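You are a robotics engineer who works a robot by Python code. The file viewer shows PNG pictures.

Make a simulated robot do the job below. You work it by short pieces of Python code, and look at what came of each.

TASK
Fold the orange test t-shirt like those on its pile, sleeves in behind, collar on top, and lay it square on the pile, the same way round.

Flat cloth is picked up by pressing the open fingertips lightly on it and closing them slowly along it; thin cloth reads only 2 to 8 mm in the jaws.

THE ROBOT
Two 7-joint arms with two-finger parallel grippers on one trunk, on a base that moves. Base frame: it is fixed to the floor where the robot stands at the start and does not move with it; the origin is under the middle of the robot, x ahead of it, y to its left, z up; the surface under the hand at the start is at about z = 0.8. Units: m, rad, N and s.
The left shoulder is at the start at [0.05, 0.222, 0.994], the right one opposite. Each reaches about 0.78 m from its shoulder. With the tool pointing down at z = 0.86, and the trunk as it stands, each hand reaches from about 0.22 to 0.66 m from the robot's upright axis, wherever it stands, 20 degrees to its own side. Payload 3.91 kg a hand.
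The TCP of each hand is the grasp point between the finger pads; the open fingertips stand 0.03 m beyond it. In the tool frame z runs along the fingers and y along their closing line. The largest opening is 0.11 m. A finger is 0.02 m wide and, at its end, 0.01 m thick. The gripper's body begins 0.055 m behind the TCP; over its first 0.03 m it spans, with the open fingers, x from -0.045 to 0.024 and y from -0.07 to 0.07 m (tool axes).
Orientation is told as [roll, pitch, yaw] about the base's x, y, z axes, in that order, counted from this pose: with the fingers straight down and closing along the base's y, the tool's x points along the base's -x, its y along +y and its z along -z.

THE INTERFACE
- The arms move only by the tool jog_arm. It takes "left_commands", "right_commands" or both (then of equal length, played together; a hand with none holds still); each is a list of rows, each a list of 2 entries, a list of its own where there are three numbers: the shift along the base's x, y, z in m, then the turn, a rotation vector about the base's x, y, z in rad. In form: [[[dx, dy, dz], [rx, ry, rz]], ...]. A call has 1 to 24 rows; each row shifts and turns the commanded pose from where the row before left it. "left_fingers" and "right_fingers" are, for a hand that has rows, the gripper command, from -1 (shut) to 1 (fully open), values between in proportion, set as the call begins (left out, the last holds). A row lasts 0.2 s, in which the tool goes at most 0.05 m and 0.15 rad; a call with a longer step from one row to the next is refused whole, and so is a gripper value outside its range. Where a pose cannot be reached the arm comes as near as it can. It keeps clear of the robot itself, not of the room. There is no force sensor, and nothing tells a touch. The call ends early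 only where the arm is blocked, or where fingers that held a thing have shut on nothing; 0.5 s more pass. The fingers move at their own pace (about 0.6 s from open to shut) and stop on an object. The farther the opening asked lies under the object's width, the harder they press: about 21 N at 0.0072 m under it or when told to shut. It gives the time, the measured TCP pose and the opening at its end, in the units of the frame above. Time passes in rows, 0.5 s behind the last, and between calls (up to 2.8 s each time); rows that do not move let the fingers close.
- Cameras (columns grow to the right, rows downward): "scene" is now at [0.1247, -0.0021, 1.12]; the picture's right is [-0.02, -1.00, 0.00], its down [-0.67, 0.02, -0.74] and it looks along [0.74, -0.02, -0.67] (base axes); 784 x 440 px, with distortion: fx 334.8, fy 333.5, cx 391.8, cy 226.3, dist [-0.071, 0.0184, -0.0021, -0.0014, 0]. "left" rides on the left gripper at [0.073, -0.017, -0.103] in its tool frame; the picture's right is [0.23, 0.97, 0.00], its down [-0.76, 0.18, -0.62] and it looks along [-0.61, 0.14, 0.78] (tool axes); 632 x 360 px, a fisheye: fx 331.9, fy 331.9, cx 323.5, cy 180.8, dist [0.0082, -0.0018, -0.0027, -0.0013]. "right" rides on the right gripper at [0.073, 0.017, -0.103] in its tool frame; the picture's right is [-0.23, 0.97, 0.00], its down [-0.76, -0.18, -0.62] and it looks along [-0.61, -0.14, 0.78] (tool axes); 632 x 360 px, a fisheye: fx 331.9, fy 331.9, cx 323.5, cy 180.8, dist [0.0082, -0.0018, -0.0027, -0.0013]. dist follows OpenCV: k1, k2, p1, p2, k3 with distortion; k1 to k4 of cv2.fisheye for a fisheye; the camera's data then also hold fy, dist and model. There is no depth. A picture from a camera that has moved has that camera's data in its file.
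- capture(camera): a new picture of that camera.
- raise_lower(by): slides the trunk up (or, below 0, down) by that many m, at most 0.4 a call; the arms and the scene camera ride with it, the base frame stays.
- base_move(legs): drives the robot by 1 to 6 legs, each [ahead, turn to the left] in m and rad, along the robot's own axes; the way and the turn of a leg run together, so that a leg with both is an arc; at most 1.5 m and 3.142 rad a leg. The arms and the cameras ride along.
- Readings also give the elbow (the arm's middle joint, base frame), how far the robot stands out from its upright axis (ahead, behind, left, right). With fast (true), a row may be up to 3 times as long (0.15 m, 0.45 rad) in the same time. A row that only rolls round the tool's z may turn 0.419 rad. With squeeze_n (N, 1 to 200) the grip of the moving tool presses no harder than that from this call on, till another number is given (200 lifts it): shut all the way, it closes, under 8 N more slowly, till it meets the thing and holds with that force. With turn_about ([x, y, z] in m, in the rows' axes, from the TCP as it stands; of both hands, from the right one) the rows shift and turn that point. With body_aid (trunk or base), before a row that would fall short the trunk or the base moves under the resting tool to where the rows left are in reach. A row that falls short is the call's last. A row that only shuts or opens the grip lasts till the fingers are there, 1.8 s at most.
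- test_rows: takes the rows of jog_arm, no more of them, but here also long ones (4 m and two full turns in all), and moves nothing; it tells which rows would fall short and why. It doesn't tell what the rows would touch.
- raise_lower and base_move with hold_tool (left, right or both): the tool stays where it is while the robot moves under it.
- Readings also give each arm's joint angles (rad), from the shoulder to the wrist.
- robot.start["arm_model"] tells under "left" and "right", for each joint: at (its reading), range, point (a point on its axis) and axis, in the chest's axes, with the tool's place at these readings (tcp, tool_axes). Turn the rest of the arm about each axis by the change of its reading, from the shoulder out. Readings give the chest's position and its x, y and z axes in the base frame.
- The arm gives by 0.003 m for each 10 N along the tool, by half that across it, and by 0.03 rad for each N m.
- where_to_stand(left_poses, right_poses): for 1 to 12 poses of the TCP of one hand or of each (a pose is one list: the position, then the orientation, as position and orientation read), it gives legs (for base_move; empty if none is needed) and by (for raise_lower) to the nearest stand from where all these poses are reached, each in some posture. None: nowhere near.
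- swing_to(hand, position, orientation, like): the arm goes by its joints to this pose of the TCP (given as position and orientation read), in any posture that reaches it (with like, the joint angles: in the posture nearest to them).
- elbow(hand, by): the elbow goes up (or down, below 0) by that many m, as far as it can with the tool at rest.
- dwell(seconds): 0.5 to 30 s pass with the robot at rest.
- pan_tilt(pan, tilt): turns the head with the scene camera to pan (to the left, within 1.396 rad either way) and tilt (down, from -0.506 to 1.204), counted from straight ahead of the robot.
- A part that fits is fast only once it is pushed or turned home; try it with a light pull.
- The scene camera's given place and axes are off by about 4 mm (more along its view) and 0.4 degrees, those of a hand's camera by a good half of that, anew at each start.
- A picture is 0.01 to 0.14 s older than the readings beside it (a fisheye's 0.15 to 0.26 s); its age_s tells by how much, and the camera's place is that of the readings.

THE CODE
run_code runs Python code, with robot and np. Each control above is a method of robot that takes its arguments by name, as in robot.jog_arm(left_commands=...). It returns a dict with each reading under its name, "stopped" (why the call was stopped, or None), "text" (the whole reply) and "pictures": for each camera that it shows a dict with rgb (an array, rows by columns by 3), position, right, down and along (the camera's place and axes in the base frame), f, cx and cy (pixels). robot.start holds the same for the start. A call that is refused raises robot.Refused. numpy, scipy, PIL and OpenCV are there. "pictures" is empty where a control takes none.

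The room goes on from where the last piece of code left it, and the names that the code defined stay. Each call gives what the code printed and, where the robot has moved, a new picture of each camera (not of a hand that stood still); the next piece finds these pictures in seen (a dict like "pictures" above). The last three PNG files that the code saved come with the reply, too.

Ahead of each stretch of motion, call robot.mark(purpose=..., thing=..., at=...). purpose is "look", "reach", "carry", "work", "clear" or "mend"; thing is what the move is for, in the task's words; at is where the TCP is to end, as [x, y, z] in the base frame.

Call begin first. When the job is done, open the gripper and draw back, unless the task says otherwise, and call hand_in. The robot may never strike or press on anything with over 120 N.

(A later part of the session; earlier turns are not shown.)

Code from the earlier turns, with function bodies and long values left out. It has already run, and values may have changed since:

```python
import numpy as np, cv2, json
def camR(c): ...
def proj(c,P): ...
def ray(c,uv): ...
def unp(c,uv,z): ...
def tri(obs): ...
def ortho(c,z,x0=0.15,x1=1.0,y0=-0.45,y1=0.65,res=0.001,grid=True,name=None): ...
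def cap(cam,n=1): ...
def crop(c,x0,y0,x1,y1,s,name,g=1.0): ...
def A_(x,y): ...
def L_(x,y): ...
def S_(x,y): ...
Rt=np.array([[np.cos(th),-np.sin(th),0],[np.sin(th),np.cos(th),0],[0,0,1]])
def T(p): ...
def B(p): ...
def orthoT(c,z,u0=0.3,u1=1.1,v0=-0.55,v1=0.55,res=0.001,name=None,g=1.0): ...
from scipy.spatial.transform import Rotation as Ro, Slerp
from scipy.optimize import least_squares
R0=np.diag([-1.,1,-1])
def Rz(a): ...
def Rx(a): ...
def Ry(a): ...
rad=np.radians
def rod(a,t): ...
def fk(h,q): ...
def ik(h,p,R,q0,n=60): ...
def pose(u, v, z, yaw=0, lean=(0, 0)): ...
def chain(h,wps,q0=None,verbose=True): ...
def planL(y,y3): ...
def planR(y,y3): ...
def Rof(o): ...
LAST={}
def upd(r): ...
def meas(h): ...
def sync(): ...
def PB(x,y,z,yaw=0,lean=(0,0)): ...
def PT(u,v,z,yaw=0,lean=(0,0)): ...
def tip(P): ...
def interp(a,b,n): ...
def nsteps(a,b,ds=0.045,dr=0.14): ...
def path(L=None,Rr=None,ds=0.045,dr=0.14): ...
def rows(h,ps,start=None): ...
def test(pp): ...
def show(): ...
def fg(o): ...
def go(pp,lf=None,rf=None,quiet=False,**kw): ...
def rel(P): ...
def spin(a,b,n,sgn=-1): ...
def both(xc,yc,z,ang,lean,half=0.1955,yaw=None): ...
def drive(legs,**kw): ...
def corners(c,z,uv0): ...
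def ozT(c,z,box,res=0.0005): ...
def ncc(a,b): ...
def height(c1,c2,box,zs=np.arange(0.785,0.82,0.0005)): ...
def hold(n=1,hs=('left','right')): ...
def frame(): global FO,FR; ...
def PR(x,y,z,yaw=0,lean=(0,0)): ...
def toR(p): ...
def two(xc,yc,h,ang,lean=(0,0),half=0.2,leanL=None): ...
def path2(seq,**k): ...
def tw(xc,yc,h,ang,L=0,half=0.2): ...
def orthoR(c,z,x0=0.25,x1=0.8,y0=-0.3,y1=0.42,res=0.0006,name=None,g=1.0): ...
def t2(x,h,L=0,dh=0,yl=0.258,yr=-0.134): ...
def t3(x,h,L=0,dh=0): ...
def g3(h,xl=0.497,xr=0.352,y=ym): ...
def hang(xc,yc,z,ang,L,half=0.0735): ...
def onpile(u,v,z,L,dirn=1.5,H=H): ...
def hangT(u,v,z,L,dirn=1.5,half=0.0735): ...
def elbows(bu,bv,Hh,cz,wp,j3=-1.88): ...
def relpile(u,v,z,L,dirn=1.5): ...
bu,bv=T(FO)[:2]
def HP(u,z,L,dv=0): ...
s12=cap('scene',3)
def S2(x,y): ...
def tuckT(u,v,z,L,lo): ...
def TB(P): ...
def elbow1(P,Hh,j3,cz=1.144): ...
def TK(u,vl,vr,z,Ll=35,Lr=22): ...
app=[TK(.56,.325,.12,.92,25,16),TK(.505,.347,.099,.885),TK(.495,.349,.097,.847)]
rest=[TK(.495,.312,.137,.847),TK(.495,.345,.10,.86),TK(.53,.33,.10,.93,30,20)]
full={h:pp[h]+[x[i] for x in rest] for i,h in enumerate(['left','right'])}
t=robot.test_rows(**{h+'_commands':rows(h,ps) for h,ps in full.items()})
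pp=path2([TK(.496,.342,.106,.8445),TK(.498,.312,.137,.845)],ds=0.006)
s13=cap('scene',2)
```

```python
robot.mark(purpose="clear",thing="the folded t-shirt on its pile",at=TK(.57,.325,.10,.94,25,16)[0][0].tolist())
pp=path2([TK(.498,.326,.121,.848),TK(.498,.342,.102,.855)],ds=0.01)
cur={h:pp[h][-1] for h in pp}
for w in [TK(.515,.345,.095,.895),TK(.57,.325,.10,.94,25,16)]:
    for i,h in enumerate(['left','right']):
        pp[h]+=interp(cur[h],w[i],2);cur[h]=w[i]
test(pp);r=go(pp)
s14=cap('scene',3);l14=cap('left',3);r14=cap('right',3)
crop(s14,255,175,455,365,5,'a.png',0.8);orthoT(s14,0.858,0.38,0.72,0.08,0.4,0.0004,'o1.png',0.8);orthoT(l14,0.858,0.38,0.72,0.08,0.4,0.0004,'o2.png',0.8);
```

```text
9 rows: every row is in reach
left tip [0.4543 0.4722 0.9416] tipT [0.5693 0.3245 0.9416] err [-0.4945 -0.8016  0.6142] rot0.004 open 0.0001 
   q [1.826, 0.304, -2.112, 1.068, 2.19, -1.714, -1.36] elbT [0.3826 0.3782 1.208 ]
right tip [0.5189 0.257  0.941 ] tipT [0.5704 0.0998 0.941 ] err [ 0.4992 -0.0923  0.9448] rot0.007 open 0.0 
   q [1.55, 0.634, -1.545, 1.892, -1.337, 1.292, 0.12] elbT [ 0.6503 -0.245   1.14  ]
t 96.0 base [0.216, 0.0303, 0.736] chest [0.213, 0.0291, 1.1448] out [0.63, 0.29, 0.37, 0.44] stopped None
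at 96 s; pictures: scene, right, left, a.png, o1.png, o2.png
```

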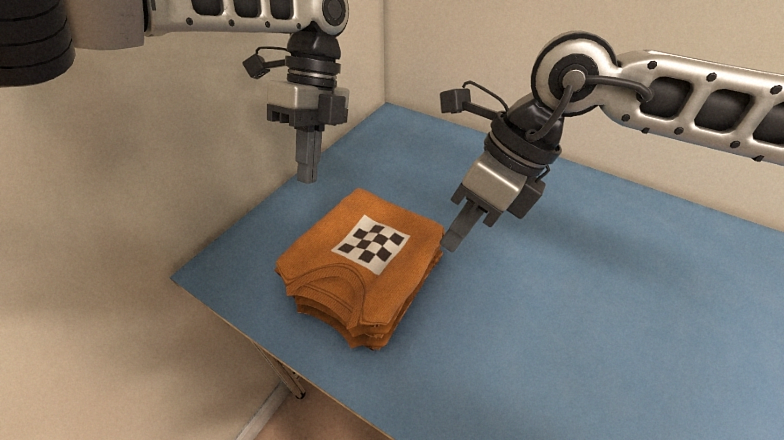

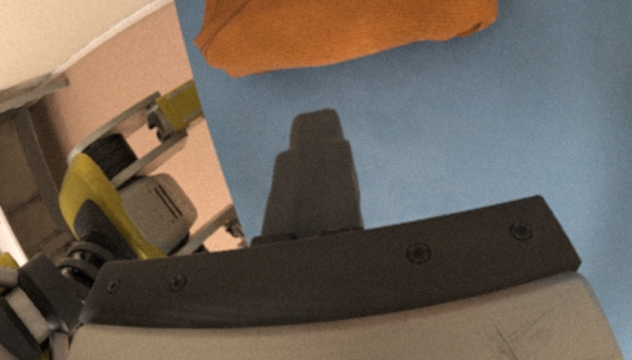

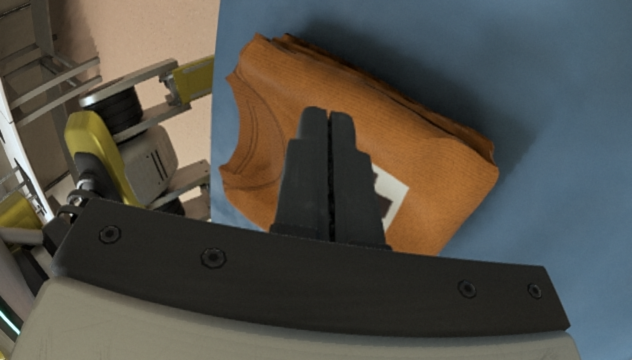

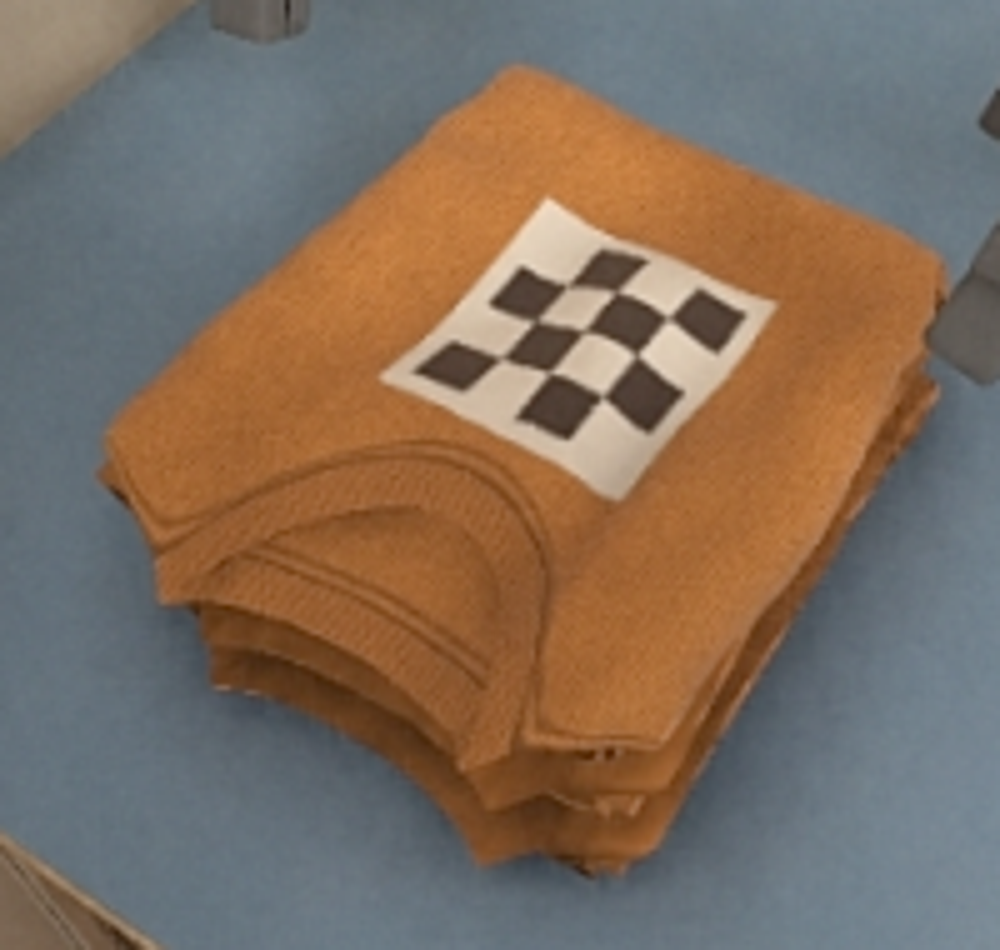

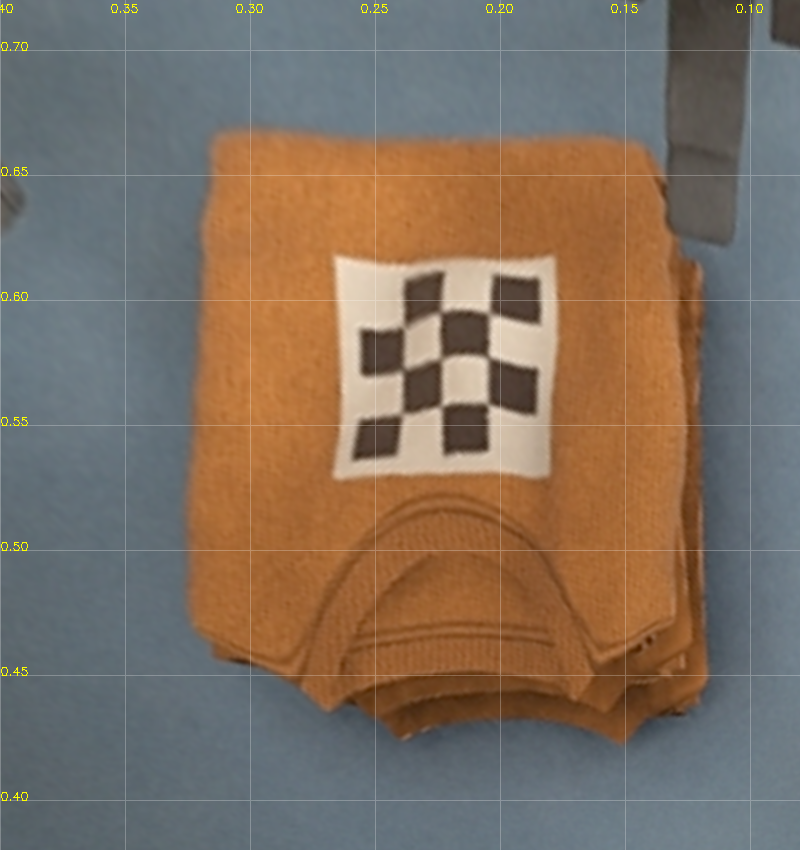

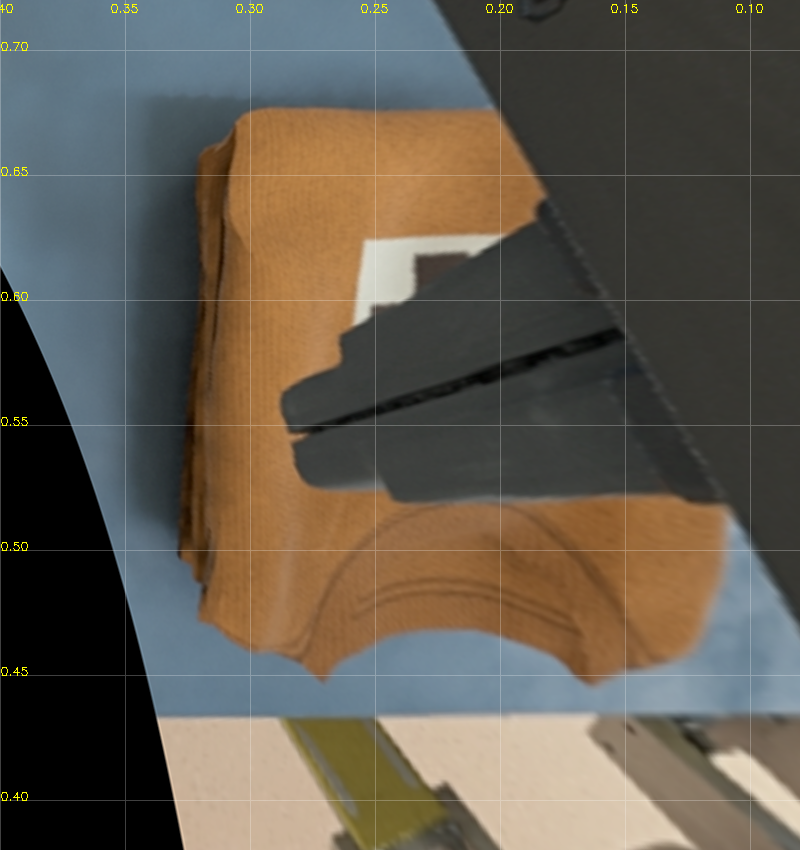

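```python
w=(TB(tuckT(.59,.28,1.03,18,0)),TB(tuckT(.56,.03,1.02,8,-8)))
robot.mark(purpose="clear",thing="the folded t-shirt on its pile",at=w[0][0].tolist())
pp=path2([w],ds=0.03,dr=0.1)
t=robot.test_rows(**{h+'_commands':rows(h,ps) for h,ps in pp.items()});print(t['text'])
if 'every row' in t['text']:
    r=go(pp,lf=0.11,rf=0.11,squeeze_n=200)
    s15=cap('scene',3);l15=cap('left',3)
    crop(s15,255,175,455,365,5,'a.png',0.8);orthoT(l15,0.858,0.38,0.72,0.08,0.4,0.0004,'o2.png',0.8);orthoT(s15,0.858,0.38,0.72,0.08,0.4,0.0004,'o1.png',0.8)
    print('change since last look',np.abs(s15['rgb'][200:345,280:430].astype(int)-s14['rgb'][200:345,280:430]).mean())
    for nm,a,b,z in [('low neck R',S2(458,858),S2(480,863),0.808),('low neck L',S2(193,675),S2(212,687),0.808)]:
        print(nm,T(unp(s12,[a],z))[0],T(unp(s14,[b],z))[0])
```

```text
every row is in reach
left tip [0.4869 0.4346 1.0309] tipT [0.5899 0.2792 1.0309] err [ 0.3188 -0.7933  0.8683] rot0.006 open 0.11 
   q [2.016, 0.232, -2.042, 1.134, 2.22, -1.759, -1.239] elbT [0.3803 0.3529 1.262 ]
right tip [0.5294 0.1871 1.0208] tipT [0.5607 0.0298 1.0208] err [ 0.8466 -0.0925  0.7811] rot0.004 open 0.11 
   q [1.787, 0.754, -1.484, 2.086, -1.21, 1.525, 0.234] elbT [ 0.6393 -0.2823  1.195 ]
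t 97.2 base [0.216, 0.0303, 0.736] chest [0.2131, 0.0292, 1.1442] out [0.59, 0.29, 0.35, 0.47] stopped None
change since last look 3.610574712643678
low neck R [0.4342 0.1729 0.808 ] [0.4362 0.1671 0.808 ]
low neck L [0.4375 0.2735 0.808 ] [0.4375 0.2663 0.808 ]
at 97 s; pictures: scene, right, left, a.png, o2.png, o1.png
```

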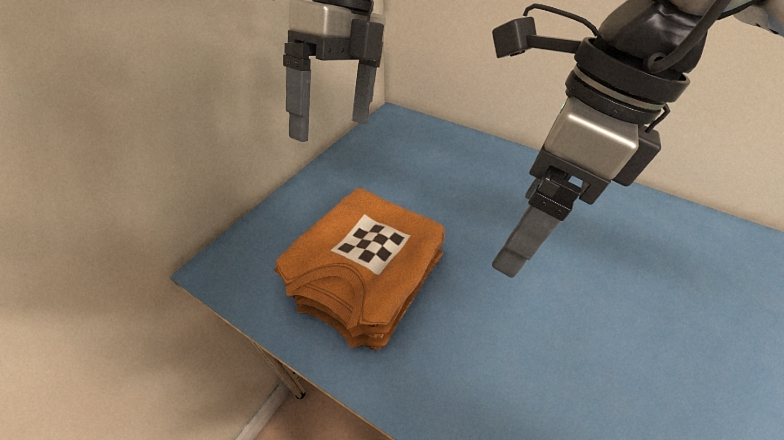

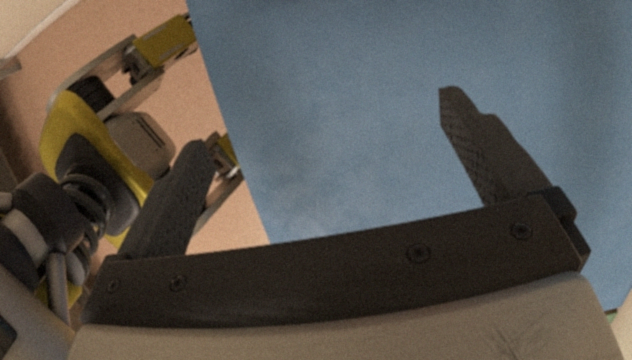

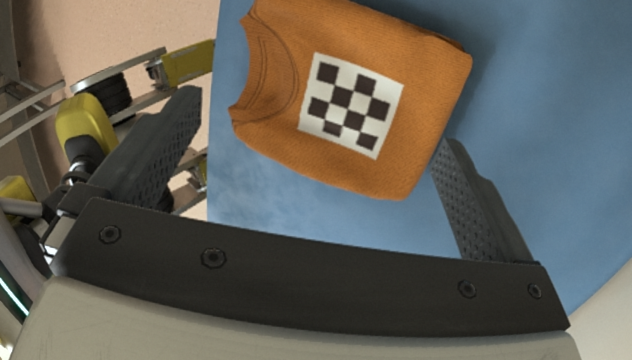

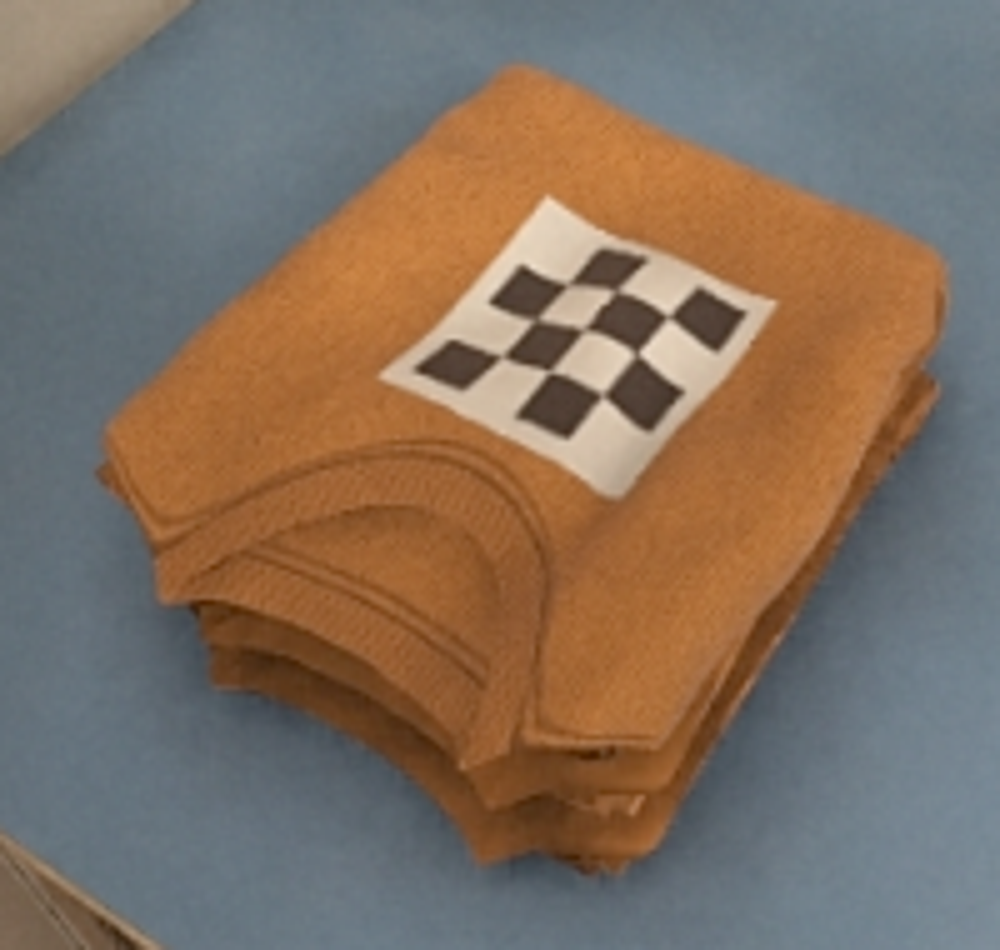

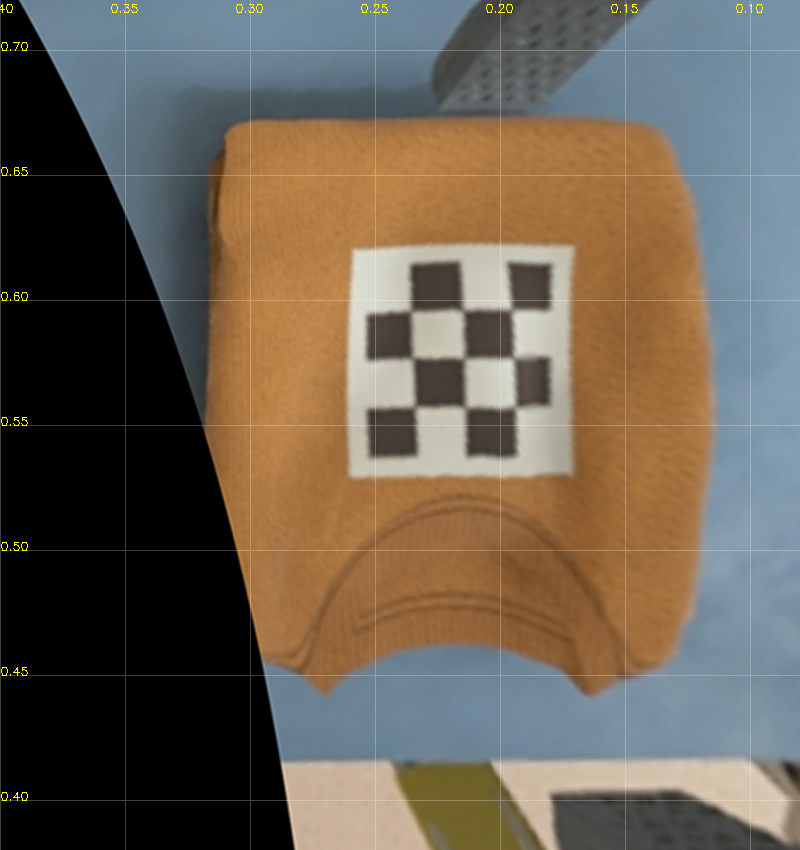

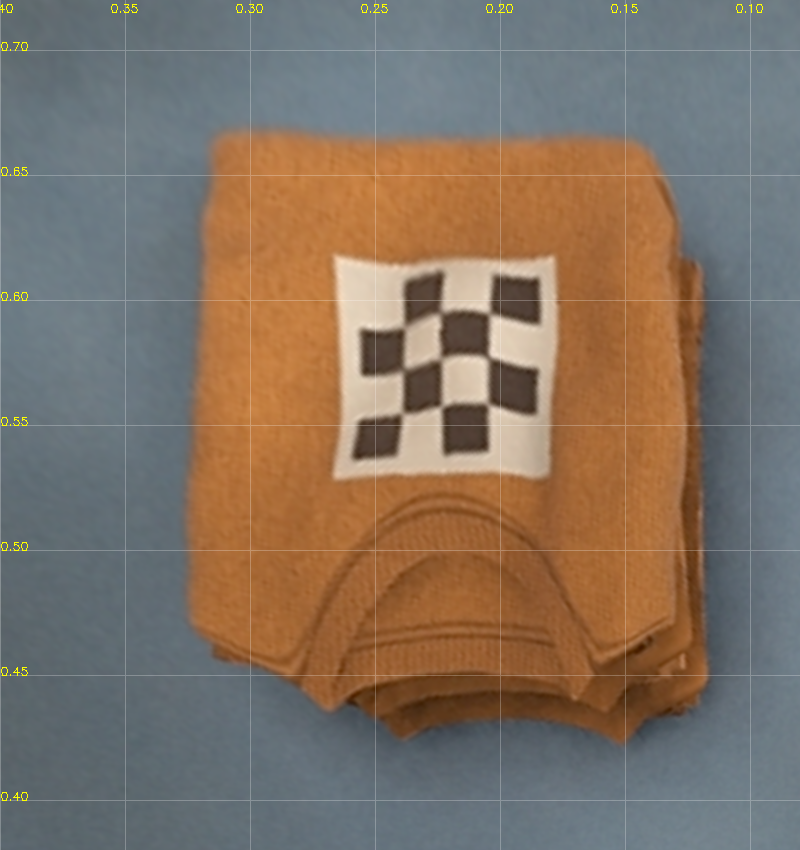

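Request:
hand_in()

```text
Handed in.
```

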